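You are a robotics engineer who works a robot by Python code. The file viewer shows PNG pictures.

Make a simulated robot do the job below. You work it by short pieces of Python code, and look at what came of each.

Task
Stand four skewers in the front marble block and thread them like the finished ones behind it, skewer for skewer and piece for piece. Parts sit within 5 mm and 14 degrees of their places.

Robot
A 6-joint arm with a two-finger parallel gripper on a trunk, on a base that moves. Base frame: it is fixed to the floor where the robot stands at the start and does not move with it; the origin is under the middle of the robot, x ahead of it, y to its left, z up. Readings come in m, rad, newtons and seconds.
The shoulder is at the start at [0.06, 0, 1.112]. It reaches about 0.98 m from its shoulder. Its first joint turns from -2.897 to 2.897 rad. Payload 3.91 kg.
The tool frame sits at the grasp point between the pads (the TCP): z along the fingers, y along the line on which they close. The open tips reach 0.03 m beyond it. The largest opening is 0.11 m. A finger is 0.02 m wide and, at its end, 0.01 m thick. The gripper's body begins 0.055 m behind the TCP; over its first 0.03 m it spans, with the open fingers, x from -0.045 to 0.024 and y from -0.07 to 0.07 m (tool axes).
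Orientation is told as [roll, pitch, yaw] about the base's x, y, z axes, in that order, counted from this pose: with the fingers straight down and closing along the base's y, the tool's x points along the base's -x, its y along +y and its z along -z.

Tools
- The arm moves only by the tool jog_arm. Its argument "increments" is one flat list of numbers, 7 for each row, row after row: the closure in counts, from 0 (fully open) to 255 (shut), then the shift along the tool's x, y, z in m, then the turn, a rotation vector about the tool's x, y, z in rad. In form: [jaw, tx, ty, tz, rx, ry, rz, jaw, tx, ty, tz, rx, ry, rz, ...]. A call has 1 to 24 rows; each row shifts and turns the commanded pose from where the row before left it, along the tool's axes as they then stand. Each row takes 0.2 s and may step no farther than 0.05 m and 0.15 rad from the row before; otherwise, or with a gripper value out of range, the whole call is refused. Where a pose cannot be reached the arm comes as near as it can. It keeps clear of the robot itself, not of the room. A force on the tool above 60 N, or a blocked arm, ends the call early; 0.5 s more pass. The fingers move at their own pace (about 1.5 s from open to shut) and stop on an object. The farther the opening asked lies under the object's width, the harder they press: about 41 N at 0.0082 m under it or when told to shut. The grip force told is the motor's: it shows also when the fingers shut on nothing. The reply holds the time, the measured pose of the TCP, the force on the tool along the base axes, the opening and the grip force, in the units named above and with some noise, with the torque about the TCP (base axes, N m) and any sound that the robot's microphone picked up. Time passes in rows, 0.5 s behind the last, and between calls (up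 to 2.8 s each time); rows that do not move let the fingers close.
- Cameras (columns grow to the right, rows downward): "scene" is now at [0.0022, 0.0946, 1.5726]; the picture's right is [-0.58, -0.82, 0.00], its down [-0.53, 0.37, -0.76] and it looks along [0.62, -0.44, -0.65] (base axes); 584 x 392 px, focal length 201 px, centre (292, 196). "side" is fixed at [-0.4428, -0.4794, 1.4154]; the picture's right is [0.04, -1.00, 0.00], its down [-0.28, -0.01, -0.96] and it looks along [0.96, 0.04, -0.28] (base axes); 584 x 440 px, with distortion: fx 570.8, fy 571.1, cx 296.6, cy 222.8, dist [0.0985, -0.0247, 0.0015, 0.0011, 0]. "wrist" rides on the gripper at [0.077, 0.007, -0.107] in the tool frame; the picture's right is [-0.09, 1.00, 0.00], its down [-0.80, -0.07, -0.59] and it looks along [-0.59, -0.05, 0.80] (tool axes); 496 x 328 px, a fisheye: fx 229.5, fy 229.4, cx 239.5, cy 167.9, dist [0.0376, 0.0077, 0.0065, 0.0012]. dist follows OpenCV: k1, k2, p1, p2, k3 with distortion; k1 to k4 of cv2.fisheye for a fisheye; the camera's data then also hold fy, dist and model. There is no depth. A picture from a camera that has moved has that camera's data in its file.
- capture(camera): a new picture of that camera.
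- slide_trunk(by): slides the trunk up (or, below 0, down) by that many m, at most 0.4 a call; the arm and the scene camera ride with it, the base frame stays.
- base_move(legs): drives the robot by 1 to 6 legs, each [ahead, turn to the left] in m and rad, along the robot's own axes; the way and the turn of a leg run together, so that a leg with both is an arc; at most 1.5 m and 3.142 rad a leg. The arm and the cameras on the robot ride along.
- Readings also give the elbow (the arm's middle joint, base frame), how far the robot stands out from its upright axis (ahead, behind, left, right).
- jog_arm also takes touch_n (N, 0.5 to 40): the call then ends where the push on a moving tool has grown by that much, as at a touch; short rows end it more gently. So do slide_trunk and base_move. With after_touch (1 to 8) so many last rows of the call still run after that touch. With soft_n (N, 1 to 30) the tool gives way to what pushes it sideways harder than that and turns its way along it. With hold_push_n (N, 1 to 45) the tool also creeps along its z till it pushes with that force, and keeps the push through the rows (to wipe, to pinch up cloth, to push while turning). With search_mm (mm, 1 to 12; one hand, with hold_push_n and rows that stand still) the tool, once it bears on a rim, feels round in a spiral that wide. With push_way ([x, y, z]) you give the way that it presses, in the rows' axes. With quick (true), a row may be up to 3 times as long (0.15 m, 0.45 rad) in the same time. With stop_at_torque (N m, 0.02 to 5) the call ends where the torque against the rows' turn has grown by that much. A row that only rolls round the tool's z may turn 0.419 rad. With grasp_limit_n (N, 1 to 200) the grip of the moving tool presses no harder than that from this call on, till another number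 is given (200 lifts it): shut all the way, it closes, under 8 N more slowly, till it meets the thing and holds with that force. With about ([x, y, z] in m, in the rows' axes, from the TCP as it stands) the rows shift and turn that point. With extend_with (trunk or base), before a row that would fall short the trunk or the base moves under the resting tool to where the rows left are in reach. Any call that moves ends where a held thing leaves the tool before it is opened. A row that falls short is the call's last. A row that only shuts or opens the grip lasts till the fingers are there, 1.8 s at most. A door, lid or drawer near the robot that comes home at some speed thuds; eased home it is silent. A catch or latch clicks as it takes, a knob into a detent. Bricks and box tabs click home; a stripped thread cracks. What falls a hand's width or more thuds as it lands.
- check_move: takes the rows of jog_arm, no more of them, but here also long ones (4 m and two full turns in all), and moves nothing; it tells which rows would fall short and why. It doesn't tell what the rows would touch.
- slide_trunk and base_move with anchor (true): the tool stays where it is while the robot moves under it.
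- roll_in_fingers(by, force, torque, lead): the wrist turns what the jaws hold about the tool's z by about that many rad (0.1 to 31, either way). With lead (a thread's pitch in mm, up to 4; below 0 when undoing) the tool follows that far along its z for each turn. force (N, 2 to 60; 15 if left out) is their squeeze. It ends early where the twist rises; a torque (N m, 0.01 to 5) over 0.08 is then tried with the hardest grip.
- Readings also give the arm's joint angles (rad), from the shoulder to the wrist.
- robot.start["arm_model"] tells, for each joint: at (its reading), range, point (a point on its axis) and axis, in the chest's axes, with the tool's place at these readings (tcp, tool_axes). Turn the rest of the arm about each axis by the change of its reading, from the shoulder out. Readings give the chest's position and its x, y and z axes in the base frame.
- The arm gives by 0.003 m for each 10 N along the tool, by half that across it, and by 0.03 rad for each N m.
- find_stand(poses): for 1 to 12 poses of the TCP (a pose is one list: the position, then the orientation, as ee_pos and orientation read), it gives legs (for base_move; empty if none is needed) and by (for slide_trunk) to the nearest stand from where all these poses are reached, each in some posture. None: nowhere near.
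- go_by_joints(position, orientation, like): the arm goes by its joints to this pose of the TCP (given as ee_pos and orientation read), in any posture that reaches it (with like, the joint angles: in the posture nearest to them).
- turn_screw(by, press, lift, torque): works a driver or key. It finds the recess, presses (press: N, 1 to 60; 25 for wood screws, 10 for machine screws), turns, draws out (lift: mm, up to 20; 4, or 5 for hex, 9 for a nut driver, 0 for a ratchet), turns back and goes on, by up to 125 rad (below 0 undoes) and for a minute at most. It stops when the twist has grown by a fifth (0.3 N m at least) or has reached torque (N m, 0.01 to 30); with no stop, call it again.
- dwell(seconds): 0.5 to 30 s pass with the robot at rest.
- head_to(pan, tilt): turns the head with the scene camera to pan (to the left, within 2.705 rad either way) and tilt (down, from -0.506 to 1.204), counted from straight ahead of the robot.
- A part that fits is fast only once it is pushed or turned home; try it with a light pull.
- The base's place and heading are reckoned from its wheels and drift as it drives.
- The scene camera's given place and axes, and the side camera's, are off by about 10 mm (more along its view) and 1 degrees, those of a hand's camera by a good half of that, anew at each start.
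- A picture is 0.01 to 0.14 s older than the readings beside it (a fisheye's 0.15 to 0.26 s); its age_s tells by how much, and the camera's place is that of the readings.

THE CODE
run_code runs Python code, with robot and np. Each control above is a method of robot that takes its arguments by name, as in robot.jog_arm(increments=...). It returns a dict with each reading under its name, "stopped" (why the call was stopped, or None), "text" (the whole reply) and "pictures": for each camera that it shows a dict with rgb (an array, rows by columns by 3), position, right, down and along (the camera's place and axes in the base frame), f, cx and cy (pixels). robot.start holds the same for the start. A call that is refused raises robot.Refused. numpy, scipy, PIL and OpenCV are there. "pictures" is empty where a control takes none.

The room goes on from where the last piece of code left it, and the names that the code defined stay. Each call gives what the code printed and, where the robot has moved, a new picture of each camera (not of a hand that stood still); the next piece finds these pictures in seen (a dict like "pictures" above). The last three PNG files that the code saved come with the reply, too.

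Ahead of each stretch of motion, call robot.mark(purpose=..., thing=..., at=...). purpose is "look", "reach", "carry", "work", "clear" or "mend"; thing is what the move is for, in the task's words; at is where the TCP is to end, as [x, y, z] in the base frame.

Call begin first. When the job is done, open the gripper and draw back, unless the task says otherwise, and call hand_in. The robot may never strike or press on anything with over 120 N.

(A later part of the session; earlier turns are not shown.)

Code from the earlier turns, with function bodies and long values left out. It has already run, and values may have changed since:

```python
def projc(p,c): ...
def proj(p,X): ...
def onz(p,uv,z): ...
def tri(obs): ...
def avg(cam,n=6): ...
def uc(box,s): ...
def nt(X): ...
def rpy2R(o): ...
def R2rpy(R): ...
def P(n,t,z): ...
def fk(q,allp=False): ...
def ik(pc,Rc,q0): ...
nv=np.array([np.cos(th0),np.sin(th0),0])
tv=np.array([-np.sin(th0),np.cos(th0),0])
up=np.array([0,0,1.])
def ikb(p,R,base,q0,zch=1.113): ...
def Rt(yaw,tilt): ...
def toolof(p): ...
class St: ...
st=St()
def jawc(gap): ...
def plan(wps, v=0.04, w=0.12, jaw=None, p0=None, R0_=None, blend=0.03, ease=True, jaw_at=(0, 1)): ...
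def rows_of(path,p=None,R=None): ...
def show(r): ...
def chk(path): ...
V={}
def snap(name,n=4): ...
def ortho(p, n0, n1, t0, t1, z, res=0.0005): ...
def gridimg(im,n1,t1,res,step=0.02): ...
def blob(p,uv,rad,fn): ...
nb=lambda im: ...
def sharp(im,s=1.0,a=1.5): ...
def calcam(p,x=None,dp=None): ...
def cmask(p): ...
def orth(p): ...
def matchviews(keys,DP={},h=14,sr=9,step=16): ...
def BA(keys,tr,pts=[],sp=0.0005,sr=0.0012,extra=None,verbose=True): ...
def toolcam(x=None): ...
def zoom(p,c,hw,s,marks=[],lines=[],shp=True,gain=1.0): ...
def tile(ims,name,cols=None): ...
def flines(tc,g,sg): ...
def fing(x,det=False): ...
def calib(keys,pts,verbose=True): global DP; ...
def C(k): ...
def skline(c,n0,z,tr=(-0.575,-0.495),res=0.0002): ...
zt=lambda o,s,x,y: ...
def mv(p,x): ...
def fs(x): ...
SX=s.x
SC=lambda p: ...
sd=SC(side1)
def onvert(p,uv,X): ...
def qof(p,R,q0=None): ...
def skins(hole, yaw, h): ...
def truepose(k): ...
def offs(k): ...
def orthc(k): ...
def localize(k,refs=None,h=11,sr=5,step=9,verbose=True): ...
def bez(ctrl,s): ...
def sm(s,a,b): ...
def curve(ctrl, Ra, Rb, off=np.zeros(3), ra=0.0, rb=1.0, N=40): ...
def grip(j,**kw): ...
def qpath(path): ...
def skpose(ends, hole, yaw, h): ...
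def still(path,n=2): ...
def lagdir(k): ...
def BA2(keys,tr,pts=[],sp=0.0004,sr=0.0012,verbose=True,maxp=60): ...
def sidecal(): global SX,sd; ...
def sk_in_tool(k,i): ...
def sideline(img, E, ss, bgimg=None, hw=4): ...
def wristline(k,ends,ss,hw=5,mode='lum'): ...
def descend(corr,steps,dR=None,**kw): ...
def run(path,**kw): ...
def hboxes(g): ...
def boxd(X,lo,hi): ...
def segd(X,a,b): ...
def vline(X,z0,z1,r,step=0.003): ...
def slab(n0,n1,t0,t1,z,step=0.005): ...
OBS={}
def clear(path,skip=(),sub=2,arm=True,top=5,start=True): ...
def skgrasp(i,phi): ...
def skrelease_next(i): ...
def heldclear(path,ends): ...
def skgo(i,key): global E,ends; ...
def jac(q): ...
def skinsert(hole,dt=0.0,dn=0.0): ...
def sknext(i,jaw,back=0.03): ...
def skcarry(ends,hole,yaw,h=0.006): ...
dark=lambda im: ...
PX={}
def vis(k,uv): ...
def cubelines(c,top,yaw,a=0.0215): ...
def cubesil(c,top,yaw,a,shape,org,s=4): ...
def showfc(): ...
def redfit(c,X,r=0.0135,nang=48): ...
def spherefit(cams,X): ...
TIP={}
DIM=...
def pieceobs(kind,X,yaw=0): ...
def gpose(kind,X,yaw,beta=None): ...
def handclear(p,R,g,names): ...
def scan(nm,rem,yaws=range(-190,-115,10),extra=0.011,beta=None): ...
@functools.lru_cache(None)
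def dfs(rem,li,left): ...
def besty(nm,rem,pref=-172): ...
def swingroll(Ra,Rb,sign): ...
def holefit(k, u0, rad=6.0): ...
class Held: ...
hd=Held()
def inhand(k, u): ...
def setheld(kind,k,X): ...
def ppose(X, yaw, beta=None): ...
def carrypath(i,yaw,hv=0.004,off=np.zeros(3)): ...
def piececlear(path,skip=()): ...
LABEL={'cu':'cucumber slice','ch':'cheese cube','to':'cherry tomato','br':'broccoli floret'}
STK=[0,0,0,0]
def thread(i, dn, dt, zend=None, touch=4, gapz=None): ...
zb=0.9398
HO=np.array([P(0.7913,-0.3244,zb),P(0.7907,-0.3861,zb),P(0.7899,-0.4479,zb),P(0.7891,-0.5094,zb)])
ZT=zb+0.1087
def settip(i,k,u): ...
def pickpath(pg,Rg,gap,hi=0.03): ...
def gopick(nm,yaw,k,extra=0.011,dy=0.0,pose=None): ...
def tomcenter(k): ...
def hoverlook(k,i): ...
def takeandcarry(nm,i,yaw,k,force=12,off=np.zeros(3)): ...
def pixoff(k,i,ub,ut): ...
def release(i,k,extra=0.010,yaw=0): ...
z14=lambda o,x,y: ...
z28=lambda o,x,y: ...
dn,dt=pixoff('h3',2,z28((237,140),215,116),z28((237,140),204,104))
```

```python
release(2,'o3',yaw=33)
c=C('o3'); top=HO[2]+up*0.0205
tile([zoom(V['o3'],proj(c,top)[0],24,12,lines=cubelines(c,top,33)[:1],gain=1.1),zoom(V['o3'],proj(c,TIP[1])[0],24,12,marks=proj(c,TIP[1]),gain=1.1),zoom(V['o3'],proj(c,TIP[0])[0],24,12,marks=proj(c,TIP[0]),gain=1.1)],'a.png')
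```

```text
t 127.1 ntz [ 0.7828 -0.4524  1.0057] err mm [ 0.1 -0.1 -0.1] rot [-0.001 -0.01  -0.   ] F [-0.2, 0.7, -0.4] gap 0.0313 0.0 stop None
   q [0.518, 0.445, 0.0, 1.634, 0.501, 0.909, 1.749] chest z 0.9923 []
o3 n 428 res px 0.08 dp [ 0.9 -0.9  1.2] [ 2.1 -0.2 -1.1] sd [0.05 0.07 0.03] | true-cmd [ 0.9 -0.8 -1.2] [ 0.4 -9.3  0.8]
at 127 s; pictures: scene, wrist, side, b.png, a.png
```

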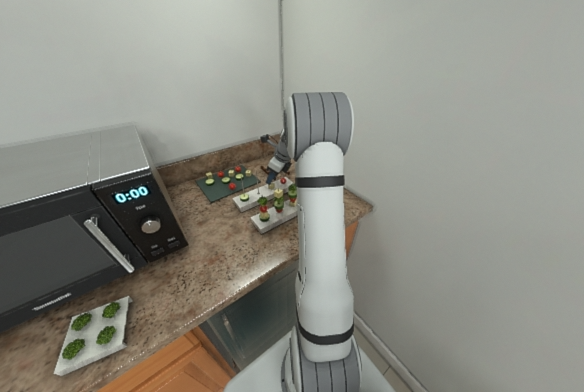

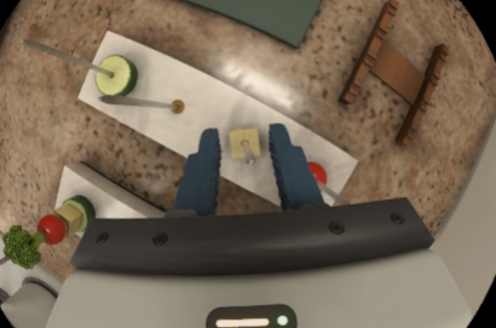

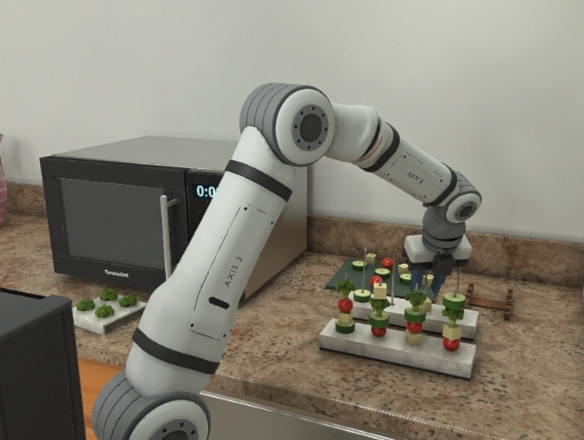

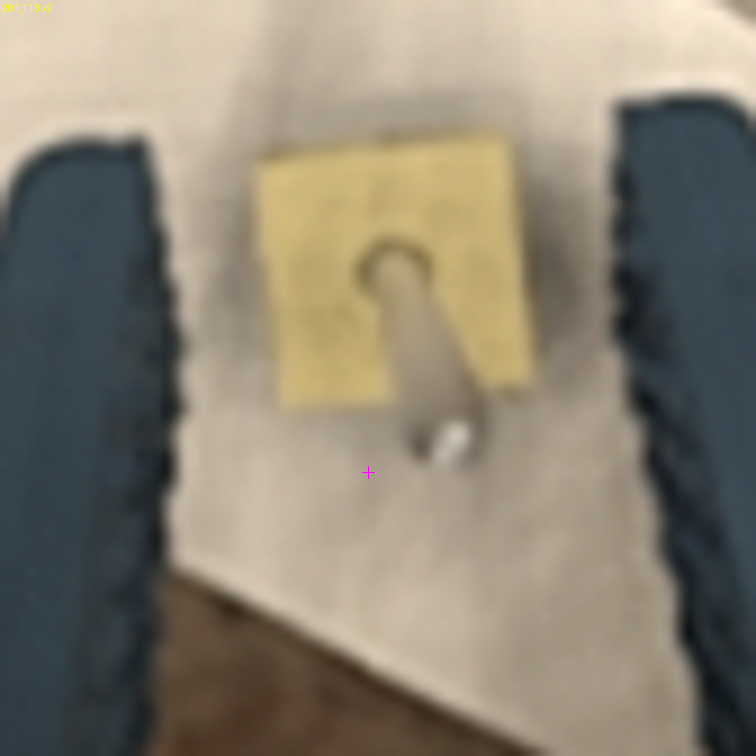

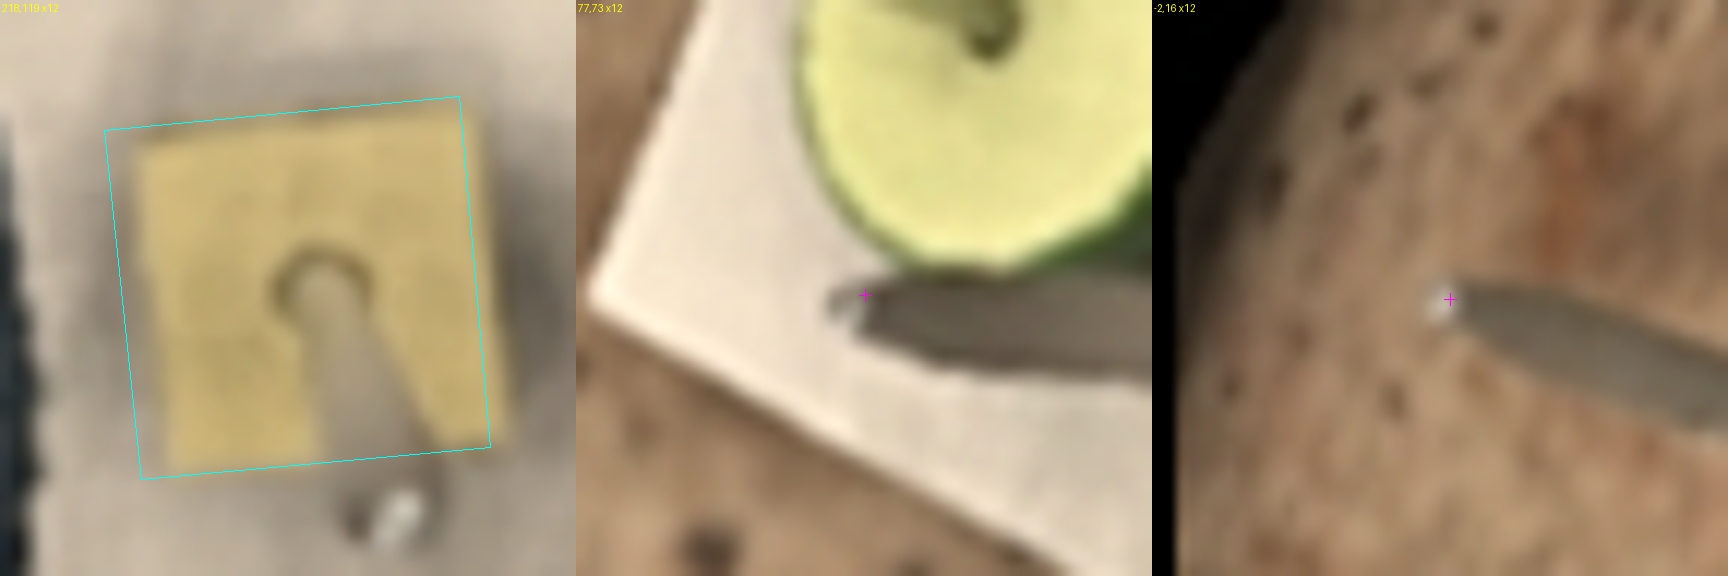

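```python
def otip(i,k,x,y):
    u=proj(C(k),HO[i]+up*0.1087)[0]; c=(u+[244,144])/2; o=(int(round(c[0]-42)),int(round(c[1]-42))); settip(i,k,zt(o,9,x,y))
otip(2,'o3',450,443); settip(1,'o3',zt((77,73),12,847-576,305)); settip(0,'o3',zt((-2,16),12,1441-1152,302))
gopick('toA',-170,'p4')
Xc,dd,n=tomcenter('p4'); a=(hd.top-Xc)/np.linalg.norm(hd.top-Xc); print(Xc*1e3,dd,n,'axis err',np.round(a-hd.ax,3))
```

```text
tip 2 lean [  2.51  -2.27 108.7 ] change [ 0.28 -7.01  0.  ]
tip 1 lean [ -2.73  -1.35 108.7 ] change [-0.55  0.53  0.  ]
tip 0 lean [  3.96  -4.38 108.7 ] change [-0.26  0.56  0.  ]
clear: tip/toA 5.3@14, tip/sk2 10.0@2, shank/sk2 10.4@1, wrist/sk0 10.5@15, shank/toA 11.6@15, body/sk3 12.4@0, carrier/sk3 13.2@0
rows 18 min [0.185  0.3846 1.4246 0.2377 0.6307 1.7819 0.    ] max [0.5169 0.5986 1.6109 0.4808 1.0953 2.6017 0.    ] maxstep [0.0557 0.0328 0.0526 0.0355 0.063  0.1287]
t 131.3 ntz [ 0.9032 -0.325   0.9531] err mm [ 0.6  0.3 -1.1] rot [-0.001  0.    -0.003] F [0.8, 0.0, 0.2] gap 0.0392 0.0 stop None
   q [0.187, 0.599, 0.0, 1.522, 0.274, 0.632, 2.56] chest z 0.9923 []
hole in hand [ 3.16  1.03 13.25] expected [ 2.86  2.28 13.11] r px 4.71
[-2.0037  1.0537 24.2534] -0.0027386308649517133 72 axis err [ 0.003 -0.001  0.001]
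at 131 s; pictures: scene, wrist, side, a.png
```

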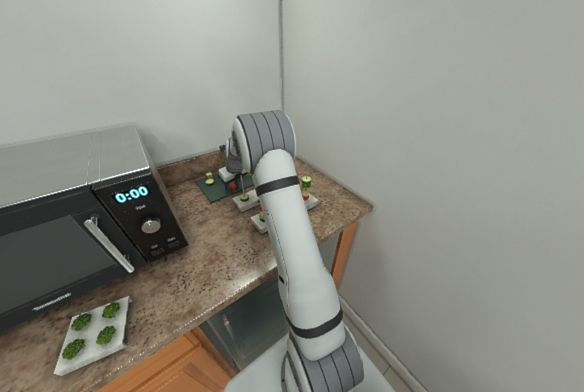

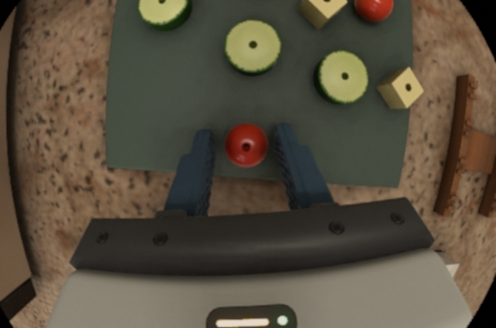

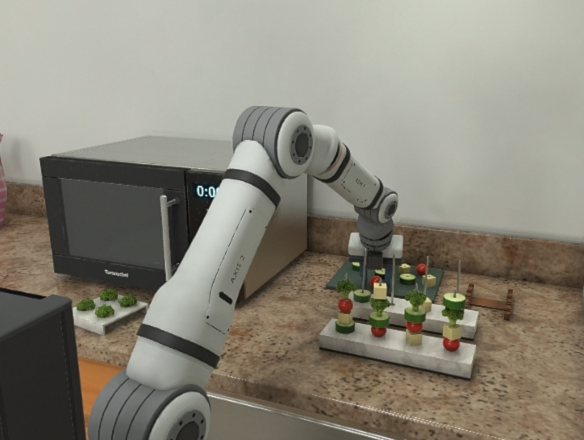

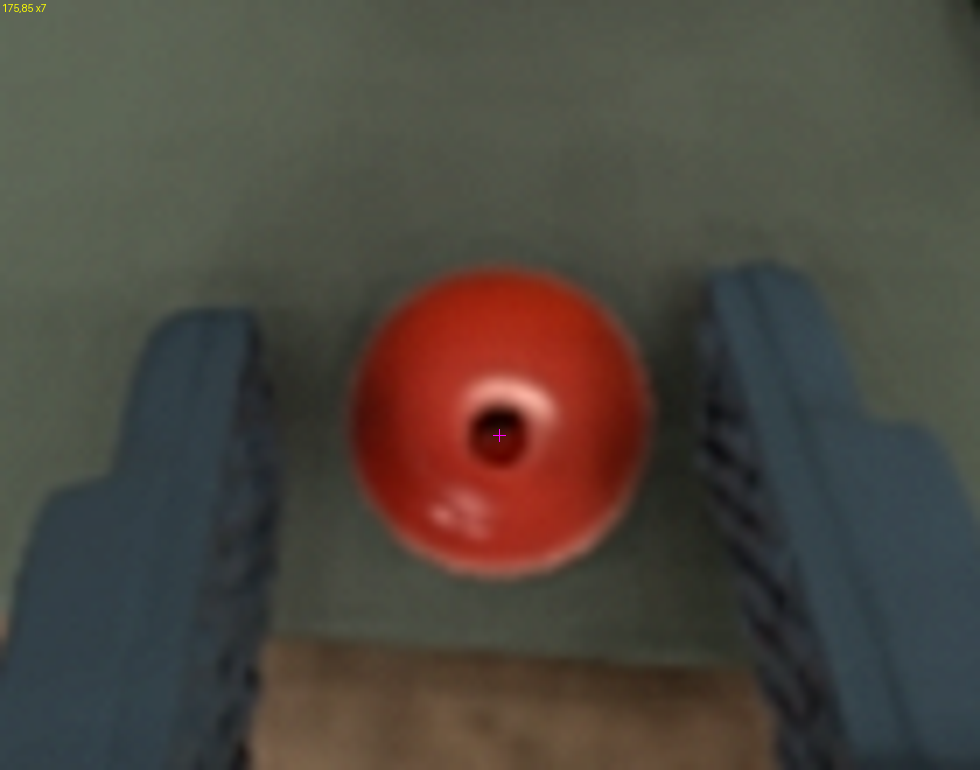

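```python
def hoverlook(k,i):
    snap(k,10); localize(k); c=C(k); p,R=truepose(k)
    if hd.kind in('cu','ch'):
        u,rr=holefit(k,proj(toolcam(),hd.top)[0]); t2=inhand(k,u); print('hole moved in hand',np.round((t2-hd.top)*1e3,2),'r',round(rr,2)); hd.top=t2
    if hd.kind=='to':
        Xc,dd,n=tomcenter(k); t2=Xc+hd.ax*hd.h/2; print('centre moved in hand',np.round((t2-hd.top)*1e3,2)); hd.top=t2
    u=proj(toolcam(),hd.top)[0]; hd.u=u; hd.o=(int(round(u[0]-7)),int(round(u[1]-7)))
    hd.B=p+R@(hd.top-hd.ax*hd.h); print('bottom - tip (mm)',np.round(nt(hd.B-TIP[i])[0]*1e3,2),'axis',nt(R@hd.ax)[0])
    sI=mv(avg('side',10),SX); hd.side=sI
    cir=lambda X,r:proj(c,[X+r*(np.cos(a)*nv+np.sin(a)*tv) for a in np.linspace(0,2*np.pi,25)])
    rod=TIP[i]+(HO[i]-TIP[i])*0.09; rh={'cu':0.0026,'ch':0.0031,'to':0.0026,'br':0.0026}[hd.kind]
    T=lambda m:np.round((m-np.array(hd.o)+.5)*28)
    print('in the x28 crop: top',T(u),'bottom',T(proj(c,hd.B)[0]),'tip',T(proj(c,TIP[i])[0]),'rod',T(proj(c,rod)[0]))
    ims=[zoom(V[k],u,(7,7),28,gain=1.3),zoom(V[k],u,(7,7),28,marks=proj(c,TIP[i]),lines=[cir(hd.B,rh),cir(hd.B+up*hd.h,rh),cir(rod,0.002)],gain=1.3),zoom(sI,proj(sd,TIP[i]+up*0.008)[0],(14,14),14,marks=proj(sd,[TIP[i]-up*0.012+(HO[i]-TIP[i])*[.11,.11,0],hd.B+up*hd.h]),gain=1.3)]
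    hd.to={}
    for j in range(4):
        if j!=i:
            w=proj(c,TIP[j])[0]; hd.to[j]=(int(round(w[0]-14)),int(round(w[1]-14))); ims.append(zoom(V[k],w,(14,14),14,marks=[w],gain=1.1))
    tile(ims,'a.png',3)
def takeandcarry(nm,i,yaw,k,force=10,off=np.zeros(3),ctr=None):
    OBS.pop(nm,None); st.gap=DIM[hd.kind]['w']; j0=st.jaw; p0=st.p.copy(); dy=(hd.top[1] if ctr is None else ctr)-0.0002
    if abs(dy)<0.0005: dy=0
    st.p=p0+st.R[:,1]*dy; st.jaw=255; hd.top[1]=0.0002+(0 if ctr is None else hd.top[1]-ctr)
    pa=carrypath(i,yaw,off=off); c=clear(pa); pc=piececlear(pa); print(pc); qpath(pa); p1=st.p.copy(); st.jaw=j0; st.p=p0
    assert c>0.002 and min(pc[:-5])>3
    run([(255,p1,st.R.copy())]*(2 if dy else 1),grasp_limit_n=force)
    robot.mark(purpose='carry',thing=LABEL[hd.kind],at=list(ppose(HO[i]+up*STK[i],yaw)[0]))
    run(pa); hoverlook(k,i)
takeandcarry('toA',1,-180,'h4')
```

```text
clear: wrist/sk0 13.5@0, tip/sk1 14.1@12, body/sk0 20.2@1, tip/counter 21.0@0, shank/sk1 32.5@12
[33, 44, 68, 83, 70, 56, 47, 37, 28, 16, 9, 4, 2, 2, 2]
rows 15 min [0.1867 0.2199 1.4616 0.1867 0.6602 2.5698 0.    ] max [0.3348 0.5836 1.7165 0.2668 0.8905 2.7052 0.    ] maxstep [0.0346 0.0542 0.0745 0.0164 0.0562 0.0275]
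t 132.9 ntz [ 0.9038 -0.3266  0.9541] err mm [ 1.  -0.4 -0.1] rot [-0.001  0.    -0.003] F [1.1, 0.0, -0.3] gap 0.0252 11.0 stop None
   q [0.188, 0.599, 0.0, 1.52, 0.274, 0.634, 2.559] chest z 0.9923 []
t 136.0 ntz [ 0.7786 -0.3866  1.0868] err mm [-0.9  0.7 -0.7] rot [-0.004 -0.003  0.006] F [0.6, -0.2, 0.2] gap 0.0252 11.5 stop None
   q [0.337, 0.225, 0.0, 1.723, 0.215, 0.791, 2.648] chest z 0.9923 []
h4 n 419 res px 0.06 dp [ 0.5 -1.8 -0.1] [ 2.3 -1.5 -1.3] sd [0.12 0.11 0.05] | true-cmd [-0.3  0.6 -1.3] [-2.8 -4.4  5.8]
centre moved in hand [ 0.25 -0.11  0.12]
bottom - tip (mm) [0.15 0.67 2.74] axis [-0.0044  0.0027  1.    ]
in the x28 crop: top [214. 221.] bottom [220. 108.] tip [247. 102.] rod [241.  60.]
at 136 s; pictures: scene, wrist, side, a.png
```

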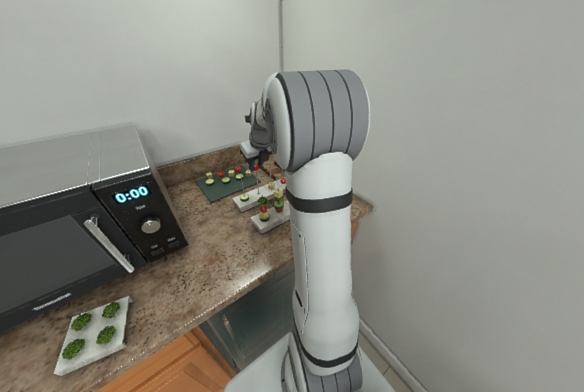

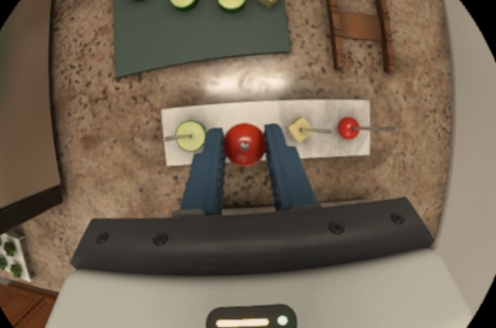

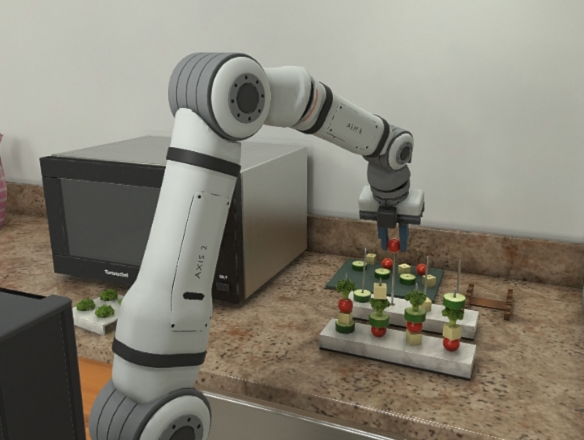

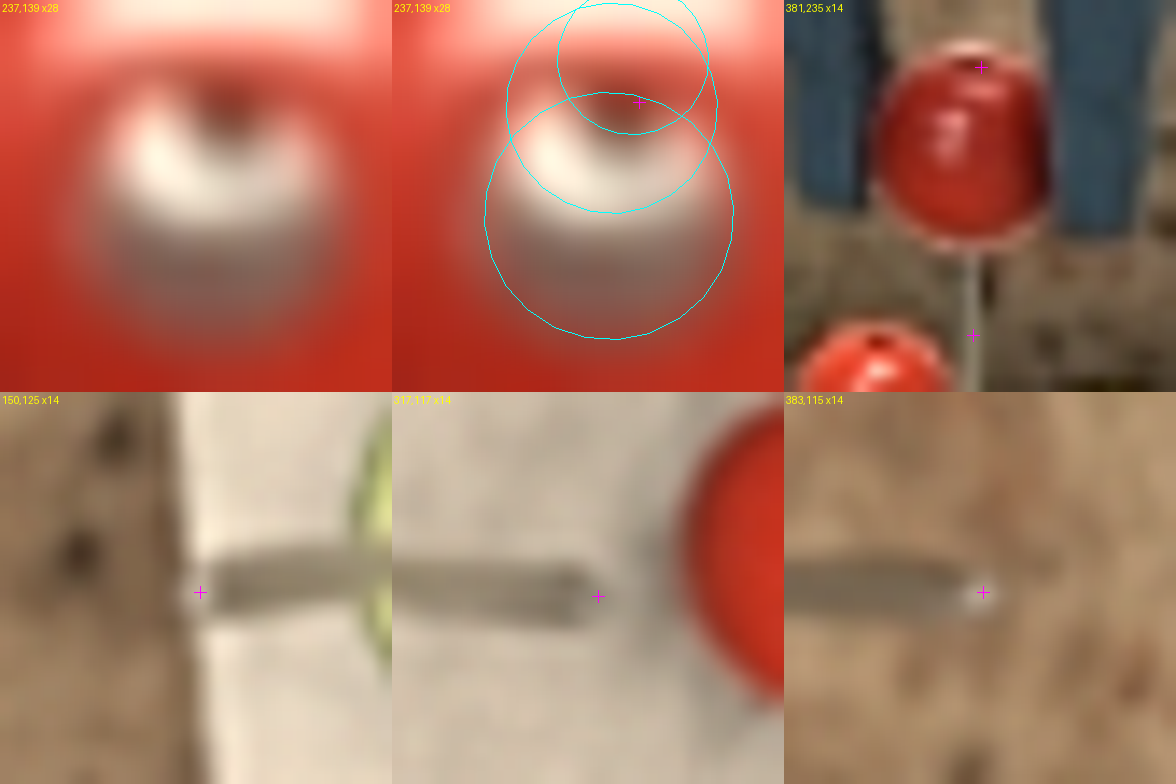

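```python
def threadrel(i,dn,dt,k,yaw=0,extra=0.010):
    OBS['sk%d'%i]=vline(HO[i],zb,ZT,0.002)
    r=thread(i,dn,dt)
    if r['stopped'] and hd.left>0.003: snap('stuck',8); print('NOT DOWN'); return False
    release(i,k,extra,yaw); return True
if threadrel(1,-0.00015,-0.0004,'o4'):
    gopick('chD',-176,'p5',extra=0.012)
```

```text
clear: tip/block 5.5@18, body/sk1 8.1@15, body/sk2 9.5@18, tip/sk1 9.9@5, shank/sk1 11.1@17
t 142.0 ntz [ 0.7821 -0.3876  0.9762] err mm [ 0.  -1.3 -0.4] rot [-0.004 -0.003  0.006] F [-0.6, 1.2, 0.1] gap 0.0252 11.1 stop None
   q [0.335, 0.346, 0.0, 1.876, 0.304, 0.527, 2.536] chest z 0.9923 []
bottom above support mm 0.8 [0.03, 0.04, 0.01]
t 142.8 ntz [ 0.7823 -0.3875  0.9759] err mm [ 0.2 -1.2 -0.7] rot [-0.004 -0.001  0.006] F [0.4, 0.9, 0.8] gap 0.0363 0.1 stop None
   q [0.335, 0.346, 0.0, 1.876, 0.304, 0.527, 2.536] chest z 0.9923 []
o4 n 145 res px 0.09 dp [ 0.3 -0.5 -0.2] [ 1.9 -3.2 -2.1] sd [0.08 0.12 0.07] | true-cmd [ 1.2 -0.4 -0.9] [-3.2 -4.2  6.1]
clear: tip/chD 5.1@16, tip/s1to 5.2@0, shank/chD 7.0@18, shank/toC 7.1@18, body/sk1 8.4@0, cam/backwall 9.4@14, body/sk2 10.0@0
rows 21 min [0.0622 0.2474 0.7169 0.0809 0.5674 2.5695 0.    ] max [0.3332 0.9854 1.8598 0.283  1.057  2.9504 0.    ] maxstep [0.0374 0.0907 0.1199 0.0295 0.0772 0.0557]
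t 147.5 ntz [ 1.0477 -0.2756  0.9534] err mm [ 1.2 -0.6 -0.4] rot [-0.002 -0.002  0.006] F [-0.1, -0.5, -0.2] gap 0.0347 0.1 stop None
   q [0.065, 0.988, 0.0, 0.796, 0.086, 0.927, 2.934] chest z 0.9923 []
hole in hand [ 2.74 -0.18 14.21] expected [ 1.61  0.91 13.69] r px 5.0
at 148 s; pictures: scene, wrist, side, b.png, a.png
```

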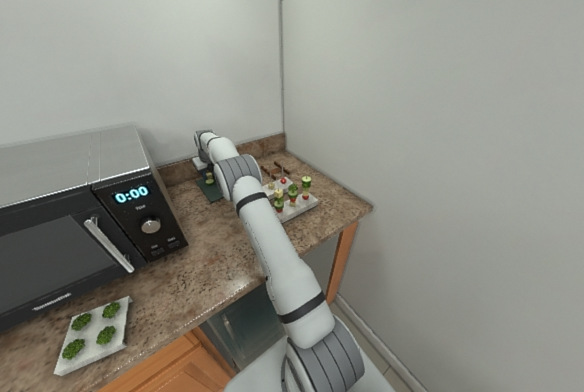

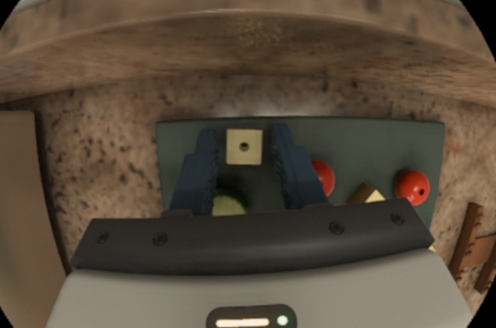

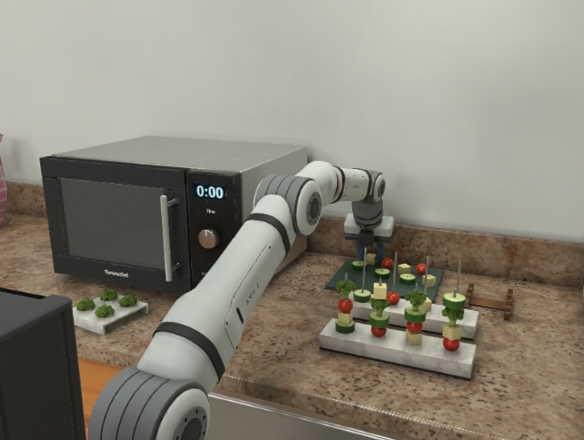

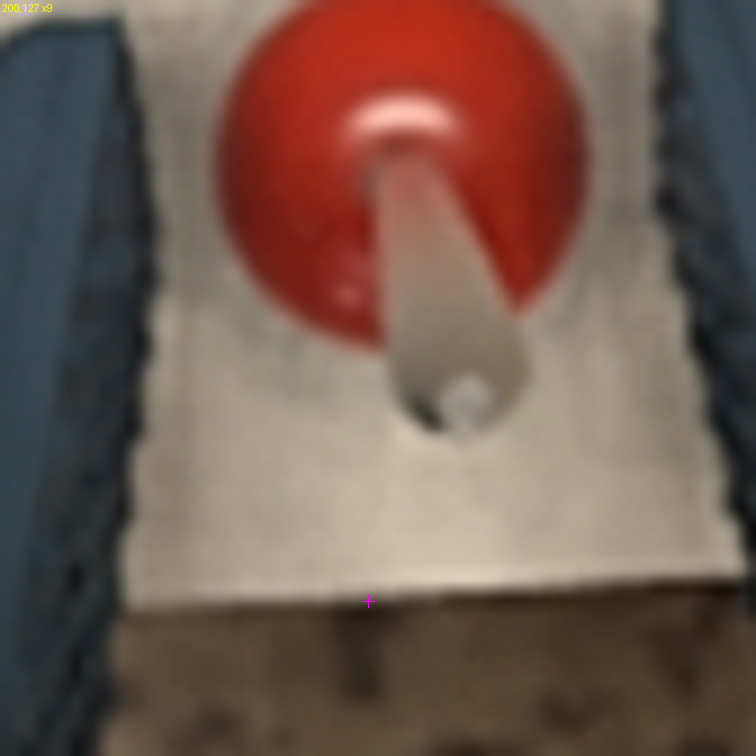

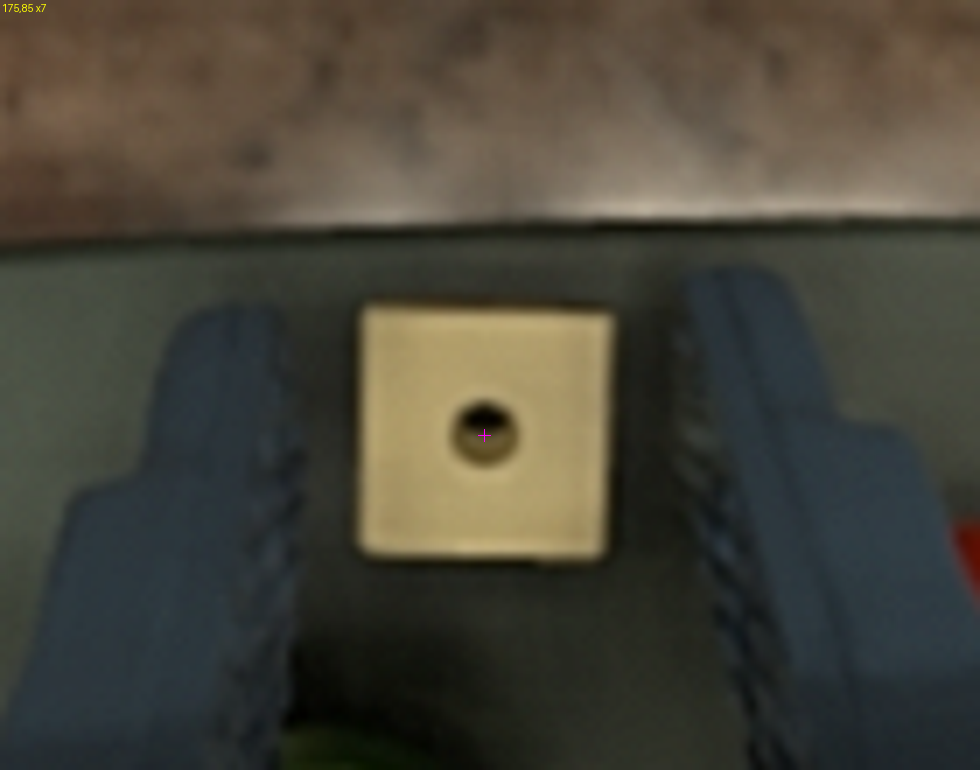

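```python
otip(1,'o4',465,405)
takeandcarry('chD',0,-180,'h5',off=-0.0003*tv)
```

```text
tip 1 lean [  4.91  -2.75 108.7 ] change [ 7.65 -1.4   0.  ]
clear: cam/backwall 9.7@0, tip/sk0 10.6@15, shank/toC 14.8@0, tip/toC 17.4@0, tip/counter 21.0@0
[20, 32, 44, 65, 93, 114, 127, 110, 84, 60, 39, 27, 16, 9, 4, 2, 2, 2]
rows 18 min [0.0625 0.1945 0.7713 0.0824 0.7582 2.811  0.    ] max [0.2134 0.9759 1.7582 0.1468 1.0177 2.9468 0.    ] maxstep [0.0235 0.0821 0.1027 0.0146 0.0443 0.0309]
t 149.1 ntz [ 1.0479 -0.2758  0.9535] err mm [ 1.4 -0.8 -0.3] rot [-0.002 -0.002  0.004] F [1.4, 0.0, -0.5] gap 0.0205 10.7 stop None
   q [0.065, 0.99, 0.0, 0.794, 0.087, 0.929, 2.934] chest z 0.9923 []
t 152.8 ntz [ 0.7858 -0.3296  1.0832] err mm [-1.  -0.8 -1.5] rot [-0.006 -0.001  0.003] F [-0.5, 0.8, 0.0] gap 0.0204 9.8 stop None
   q [0.216, 0.204, 0.0, 1.759, 0.148, 0.754, 2.801] chest z 0.9923 []
h5 n 397 res px 0.06 dp [ 0.2 -0.9 -0.2] [ 1.1 -2.4 -0.9] sd [0.11 0.11 0.09] | true-cmd [ 0.5 -0.9 -1.3] [-1.1 -3.   3.9]
hole moved in hand [0.11 0.   0.05] r 5.17
bottom - tip (mm) [ 0.72 -1.23  2.77] axis [-0.003   0.0011  1.    ]
in the x28 crop: top [220. 221.] bottom [222. 126.] tip [174. 148.] rod [163. 126.]
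at 153 s; pictures: scene, wrist, side, a.png
```

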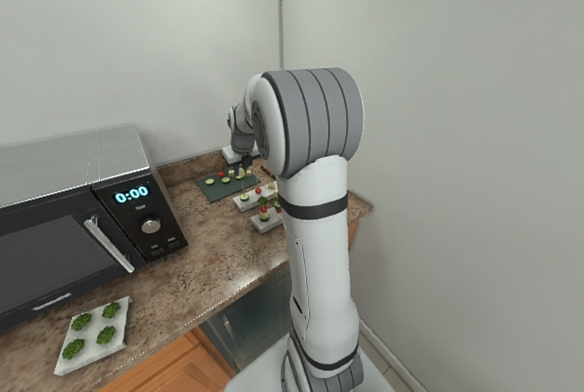

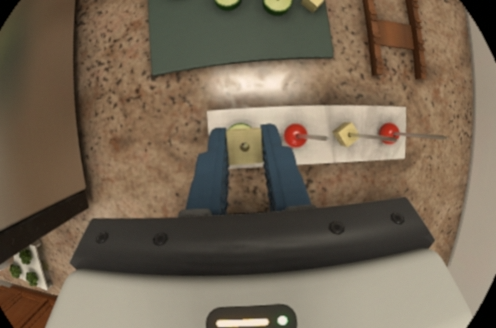

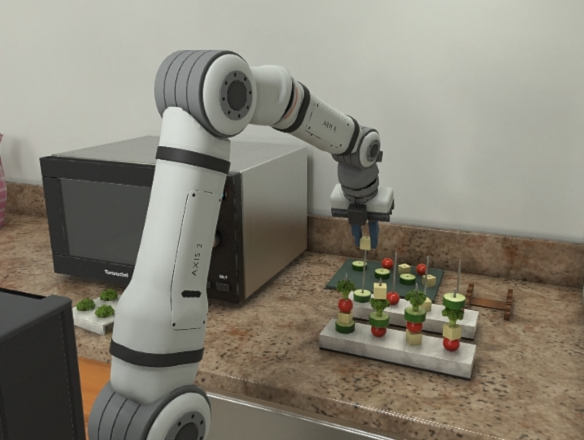

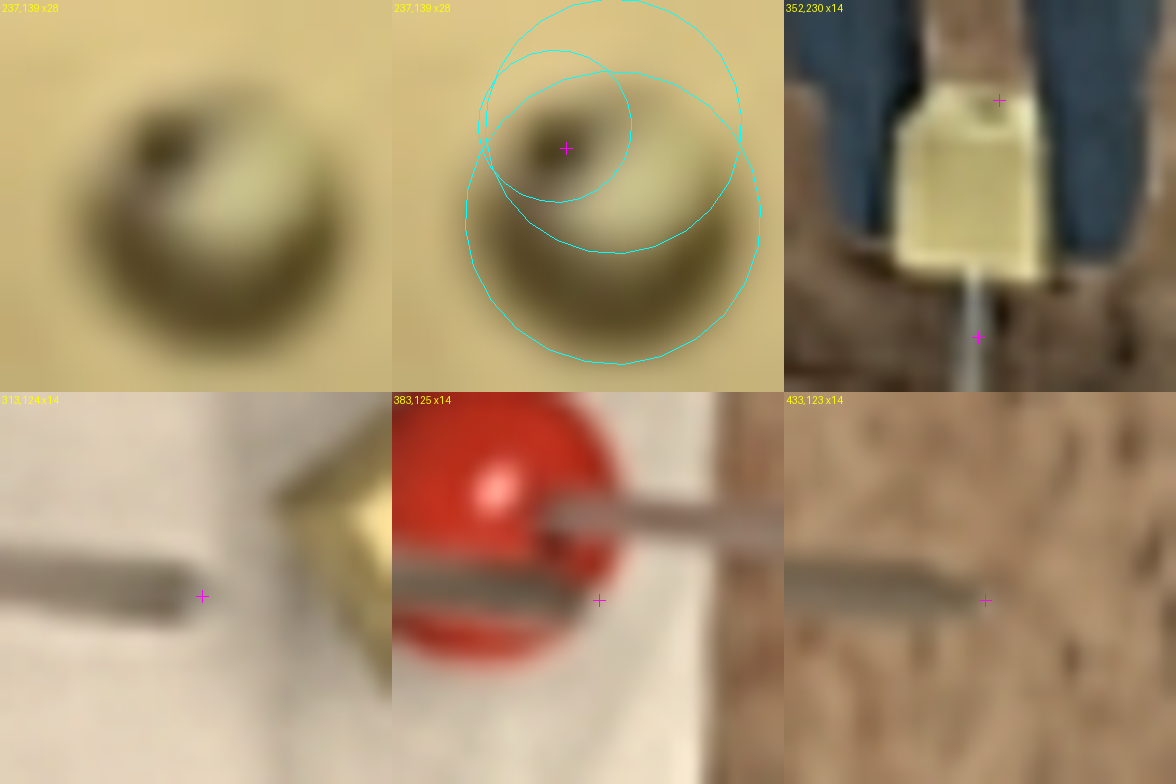

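```python
rem=[k for k in PX if k in OBS]; print(rem,scan('toC',rem))
if threadrel(0,-0.0007,0.0012,'o5',yaw=0):
    gopick('toC',-150,'p6')
    Xc,dd,n=tomcenter('p6'); a=(hd.top-Xc)/np.linalg.norm(hd.top-Xc); print(Xc*1e3,dd,n,'axis err',np.round(a-hd.ax,3))
```

```text
['cuB', 'cuC', 'cuD', 'chA', 'chC', 'toC', 'toD'] [3, 3, 3, 5, 9, 13, 10, 8]
clear: tip/s0cu 2.6@16, tip/sk0 5.4@4, shank/sk0 7.6@12, body/sk0 8.8@16, carrier/sk0 13.1@13
t 158.1 ntz [ 0.782  -0.3239  0.9873] err mm [-0.1 -0.6 -1.3] rot [-0.001 -0.004  0.005] F [-0.4, -0.3, 1.9] gap 0.0204 10.3 stop None
   q [0.208, 0.286, 0.0, 1.925, 0.202, 0.508, 2.742] chest z 0.9923 []
bottom above support mm 0.8 [0.02, 0.03, -0.02]
t 159.1 ntz [ 0.7822 -0.3235  0.9865] err mm [ 0.1 -0.2 -2.1] rot [-0.001 -0.004  0.005] F [0.6, 0.2, -0.2] gap 0.031 0.1 stop None
   q [0.208, 0.288, 0.0, 1.927, 0.202, 0.504, 2.742] chest z 0.9923 []
o5 n 139 res px 0.10 dp [ 0.2 -0.8  0.8] [ 1.2 -2.  -1.9] sd [0.09 0.11 0.1 ] | true-cmd [ 0.6 -0.2 -1.4] [-1.2 -4.4  3.6]
clear: tip/s0ch 3.9@0, tip/toC 5.3@16, shank/chC 8.9@17, tip/s0cu 10.3@0, tip/chC 11.4@17, body/sk0 11.5@0, shank/toC 11.6@17
rows 20 min [0.184  0.1994 0.7097 0.1354 0.5475 2.2804 0.    ] max [0.2057 0.9877 1.9076 0.3341 1.1791 2.8347 0.    ] maxstep [0.0075 0.1039 0.141  0.0299 0.0761 0.0764]
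t 163.2 ntz [ 1.0231 -0.3262  0.9529] err mm [ 1.  -1.4 -1.3] rot [-0.004 -0.003  0.005] F [0.1, 0.0, -0.5] gap 0.0375 0.0 stop None
   q [0.187, 0.988, 0.0, 0.794, 0.333, 1.051, 2.274] chest z 0.9923 []
hole in hand [ 5.72  2.1  13.09] expected [ 3.5   1.35 12.05] r px 4.1
[ 0.5816  2.1651 24.0989] -0.0017855461487998325 72 axis err [ 0.001 -0.009  0.   ]
at 163 s; pictures: scene, wrist, side, b.png, a.png
```

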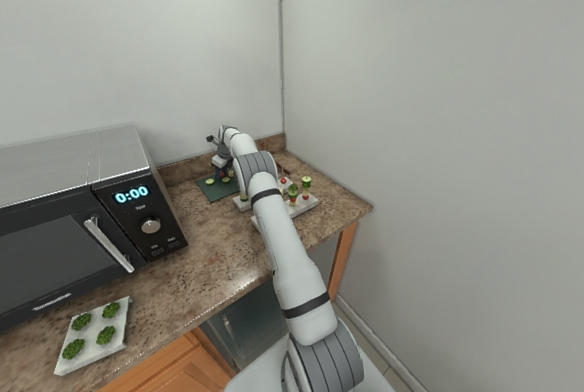

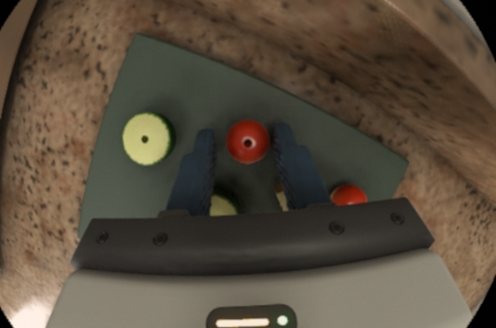

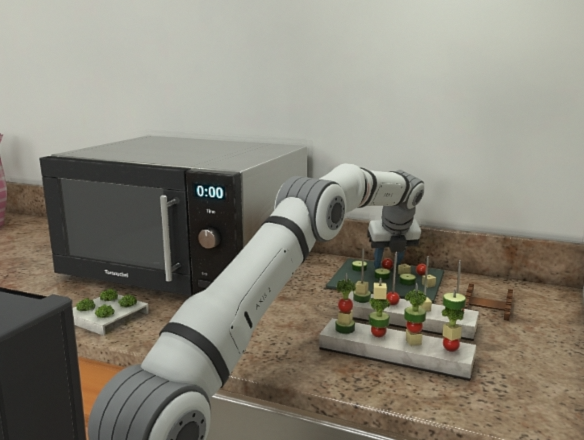

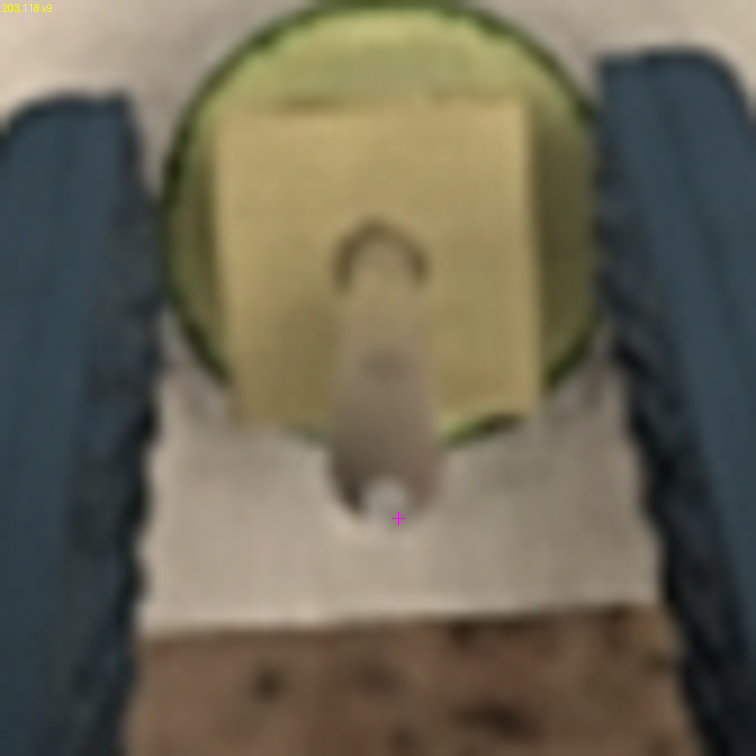

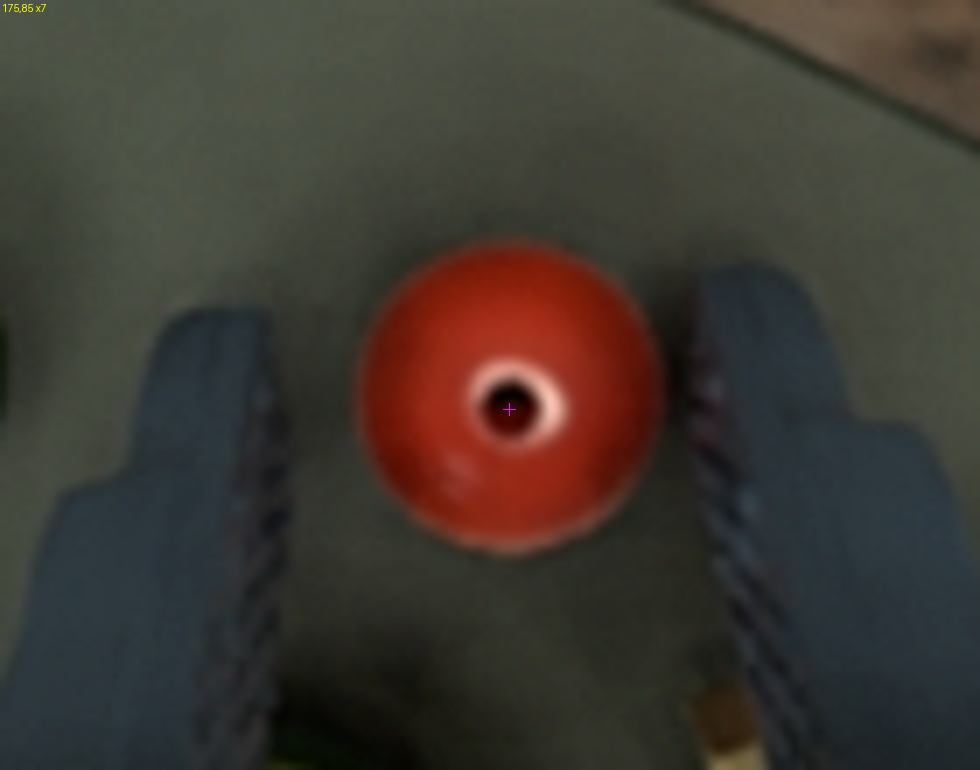

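```python
otip(0,'o5',383,503)
takeandcarry('toC',2,-180,'h6')
```

```text
tip 0 lean [  0.53   0.44 108.7 ] change [-3.43  4.82  0.  ]
clear: shank/chC 13.9@0, tip/sk2 14.1@15, tip/chC 15.1@0, tip/cuC 21.4@0, tip/counter 21.5@0
[22, 29, 51, 74, 93, 112, 121, 97, 76, 59, 41, 27, 16, 9, 4, 2, 2, 2]
rows 18 min [0.1866 0.2873 0.7417 0.2288 0.8418 2.2916 0.    ] max [0.4464 0.9847 1.6273 0.3283 1.1447 2.5869 0.    ] maxstep [0.0397 0.079  0.0953 0.0131 0.0491 0.0391]
t 164.1 ntz [ 1.0248 -0.3271  0.954 ] err mm [ 1.7 -0.6 -0.2] rot [-0.003 -0.002  0.002] F [0.2, -0.8, -0.9] gap 0.0284 0.1 stop None
   q [0.188, 0.997, 0.0, 0.775, 0.332, 1.061, 2.276] chest z 0.9923 []
t 167.9 ntz [ 0.7815 -0.4512  1.0866] err mm [-0.2 -1.3  0.4] rot [-0.003  0.001  0.   ] F [0.2, -0.1, 0.3] gap 0.0268 5.8 stop None
   q [0.449, 0.297, 0.0, 1.623, 0.258, 0.843, 2.524] chest z 0.9923 []
h6 n 386 res px 0.06 dp [ 0.5 -2.5 -0.6] [ 1.9 -1.7 -1.7] sd [0.13 0.11 0.04] | true-cmd [ 0.7 -0.6 -0.4] [-1.6 -0.3  1.4]
centre moved in hand [-0.04 -0.07 -0.02]
bottom - tip (mm) [ 0.67 -0.61  3.58] axis [-0.0003  0.0016  1.    ]
in the x28 crop: top [208. 219.] bottom [211. 119.] tip [189. 136.] rod [183. 113.]
at 168 s; pictures: scene, wrist, side, a.png
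```

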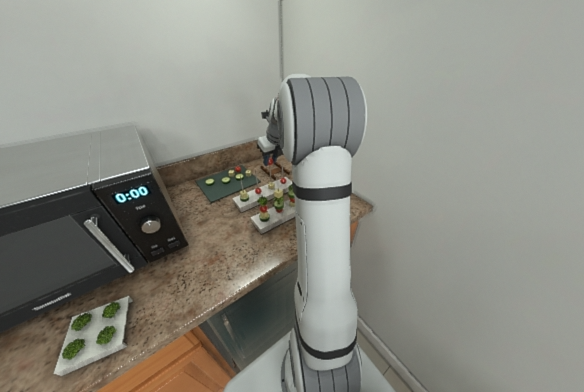

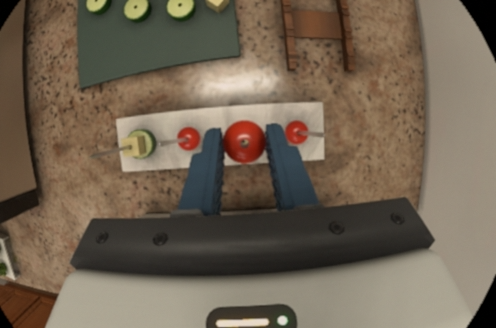

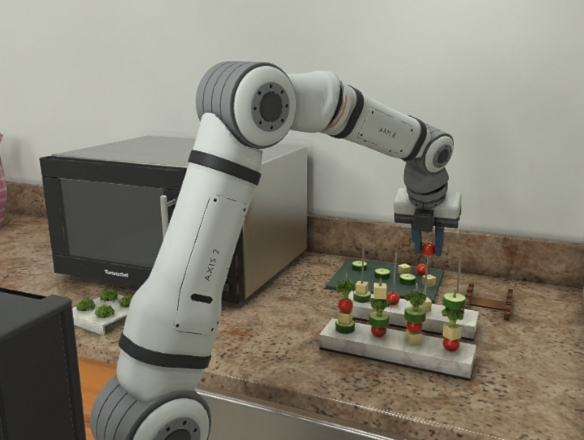

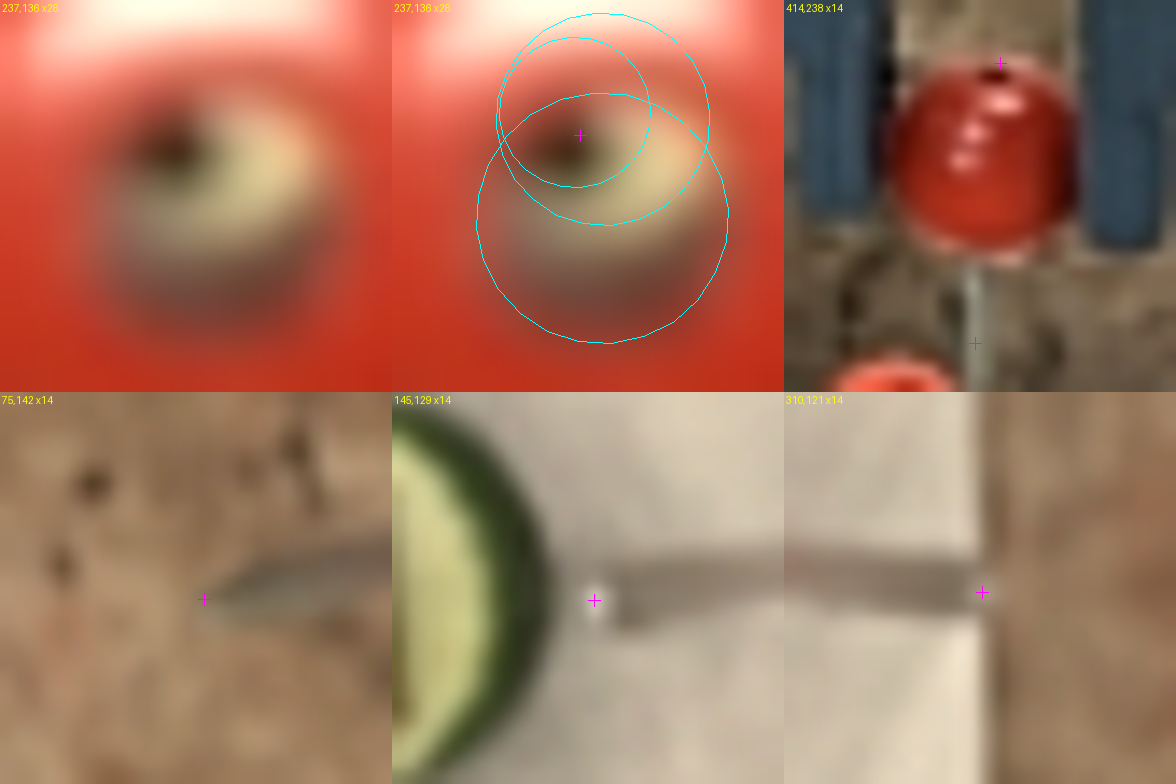

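```python
def takeandcarry(nm,i,yaw,k,force=10,off=np.zeros(3),ctr=None):
    OBS.pop(nm,None); st.gap=DIM[hd.kind]['w']; j0=st.jaw; p0=st.p.copy(); dy=(hd.top[1] if ctr is None else ctr)-0.0002
    if abs(dy)<(0.0006 if hd.kind=='to' else 0.0012): dy=0
    st.p=p0+st.R[:,1]*dy; st.jaw=255; hd.top[1]=0.0002+(0 if ctr is None else hd.top[1]-ctr)
    pa=carrypath(i,yaw,off=off); c=clear(pa); pc=piececlear(pa); print(pc); qpath(pa); p1=st.p.copy(); st.jaw=j0; st.p=p0
    assert c>0.002 and min(pc[:-5])>3
    r=run(([(j0,p1,st.R.copy())] if dy else [])+[(255,p1,st.R.copy())],grasp_limit_n=force)
    if r['grasp_force']<0.6*force: r=run([(255,p1,st.R.copy())]*2)
    assert r['grasp_force']>0.5*force and r['finger_gap']>0.012
    robot.mark(purpose='carry',thing=LABEL[hd.kind],at=list(ppose(HO[i]+up*STK[i],yaw)[0]))
    run(pa); hoverlook(k,i)
dn,dt=pixoff('h6',2,z28(hd.o,205,152),z28(hd.o,178,141))
ok=threadrel(2,dn,dt,'o6')
# special grip for the cube that lies close to the last tomato
for y in (-130,-133,-136):
  for x0,z0,gp,dy in ((-0.002,0.0248,0.0305,0),(-0.006,0.0262,0.0305,0),(-0.007,0.0262,0.0305,-0.001),(-0.007,0.0262,0.0305,0.001)):
    R=Rt(y,27); p=PX['chC']-R@np.array([x0,dy,z0]); print(y,x0,dy,[round(handclear(p,R,gp,[k])*1e3,1) for k in ('toD','cuD','cuC','chC')],qof(p+up*0.04,R,[0.2,0.8,0,1.2,0.2,0.9,2.0])[0][3])
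tile([gridimg(ortho(C(k),0.94,1.05,-0.45,-0.30,0.9405,0.00025)[0],1.05,-0.30,0.00025,0.01) for k in ('p2','p4')],'c.png')
```

```text
tip-bottom [ 0.01  0.68 -3.58] tip vs stored [-0.11  0.27  0.  ]
clear: tip/s2ch 4.4@16, tip/sk2 9.9@4, shank/sk2 10.4@12, body/sk2 11.9@16, body/sk3 14.5@16
t 173.1 ntz [ 0.7796 -0.4484  0.9951] err mm [ 0.4 -1.4  0. ] rot [-0.003  0.001  0.   ] F [-0.6, 0.9, 0.3] gap 0.0268 6.2 stop None
   q [0.447, 0.372, 0.0, 1.775, 0.33, 0.627, 2.429] chest z 0.9923 []
bottom above support mm 0.3 [0.0, 0.01, -0.03]
t 173.8 ntz [ 0.7797 -0.4484  0.9948] err mm [ 0.5 -1.4 -0.3] rot [-0.003  0.001  0.   ] F [0.4, 0.2, 0.6] gap 0.037 0.1 stop None
   q [0.447, 0.374, 0.0, 1.775, 0.33, 0.627, 2.429] chest z 0.9923 []
o6 n 214 res px 0.06 dp [ 0.6 -0.1  0.6] [ 0.2 -0.4 -1.8] sd [0.08 0.1  0.04] | true-cmd [ 2.2 -1.  -0.2] [-1.4 -0.4  1. ]
-130 -0.002 0 [np.float64(-1.1), np.float64(14.0), np.float64(15.2), np.float64(4.5)] 0.46885898966788225
-130 -0.006 0 [np.float64(3.0), np.float64(18.1), np.float64(15.2), np.float64(4.5)] 0.4320133719623425
-130 -0.007 -0.001 [np.float64(3.8), np.float64(19.1), np.float64(16.2), np.float64(3.5)] 0.40054880158411593
-130 -0.007 0.001 [np.float64(4.0), np.float64(19.1), np.float64(14.2), np.float64(3.5)] 0.44196928076632547
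-133 -0.002 0 [np.float64(-1.7), np.float64(15.2), np.float64(15.6), np.float64(4.0)] 0.5484137068965652
-133 -0.006 0 [np.float64(2.3), np.float64(19.3), np.float64(15.6), np.float64(4.0)] 0.5182918725120996
-133 -0.007 -0.001 [np.float64(2.9), np.float64(20.3), np.float64(16.6), np.float64(3.0)] 0.49558985214338075
-133 -0.007 0.001 [np.float64(3.3), np.float64(20.3), np.float64(14.6), np.float64(3.2)] 0.5246200812551225
-136 -0.002 0 [np.float64(-1.9), np.float64(16.2), np.float64(15.7), np.float64(3.4)] 0.611619424794523
-136 -0.006 0 [np.float64(1.7), np.float64(20.3), np.float64(15.7), np.float64(3.4)] 0.5844136537150235
-136 -0.007 -0.001 [np.float64(2.2), np.float64(21.3), np.float64(16.7), np.float64(2.4)] 0.5654965009544799
-136 -0.007 0.001 [np.float64(2.8), np.float64(21.3), np.float64(14.7), np.float64(2.6)] 0.5887883756323562
at 174 s; pictures: scene, wrist, side, b.png, c.png
```

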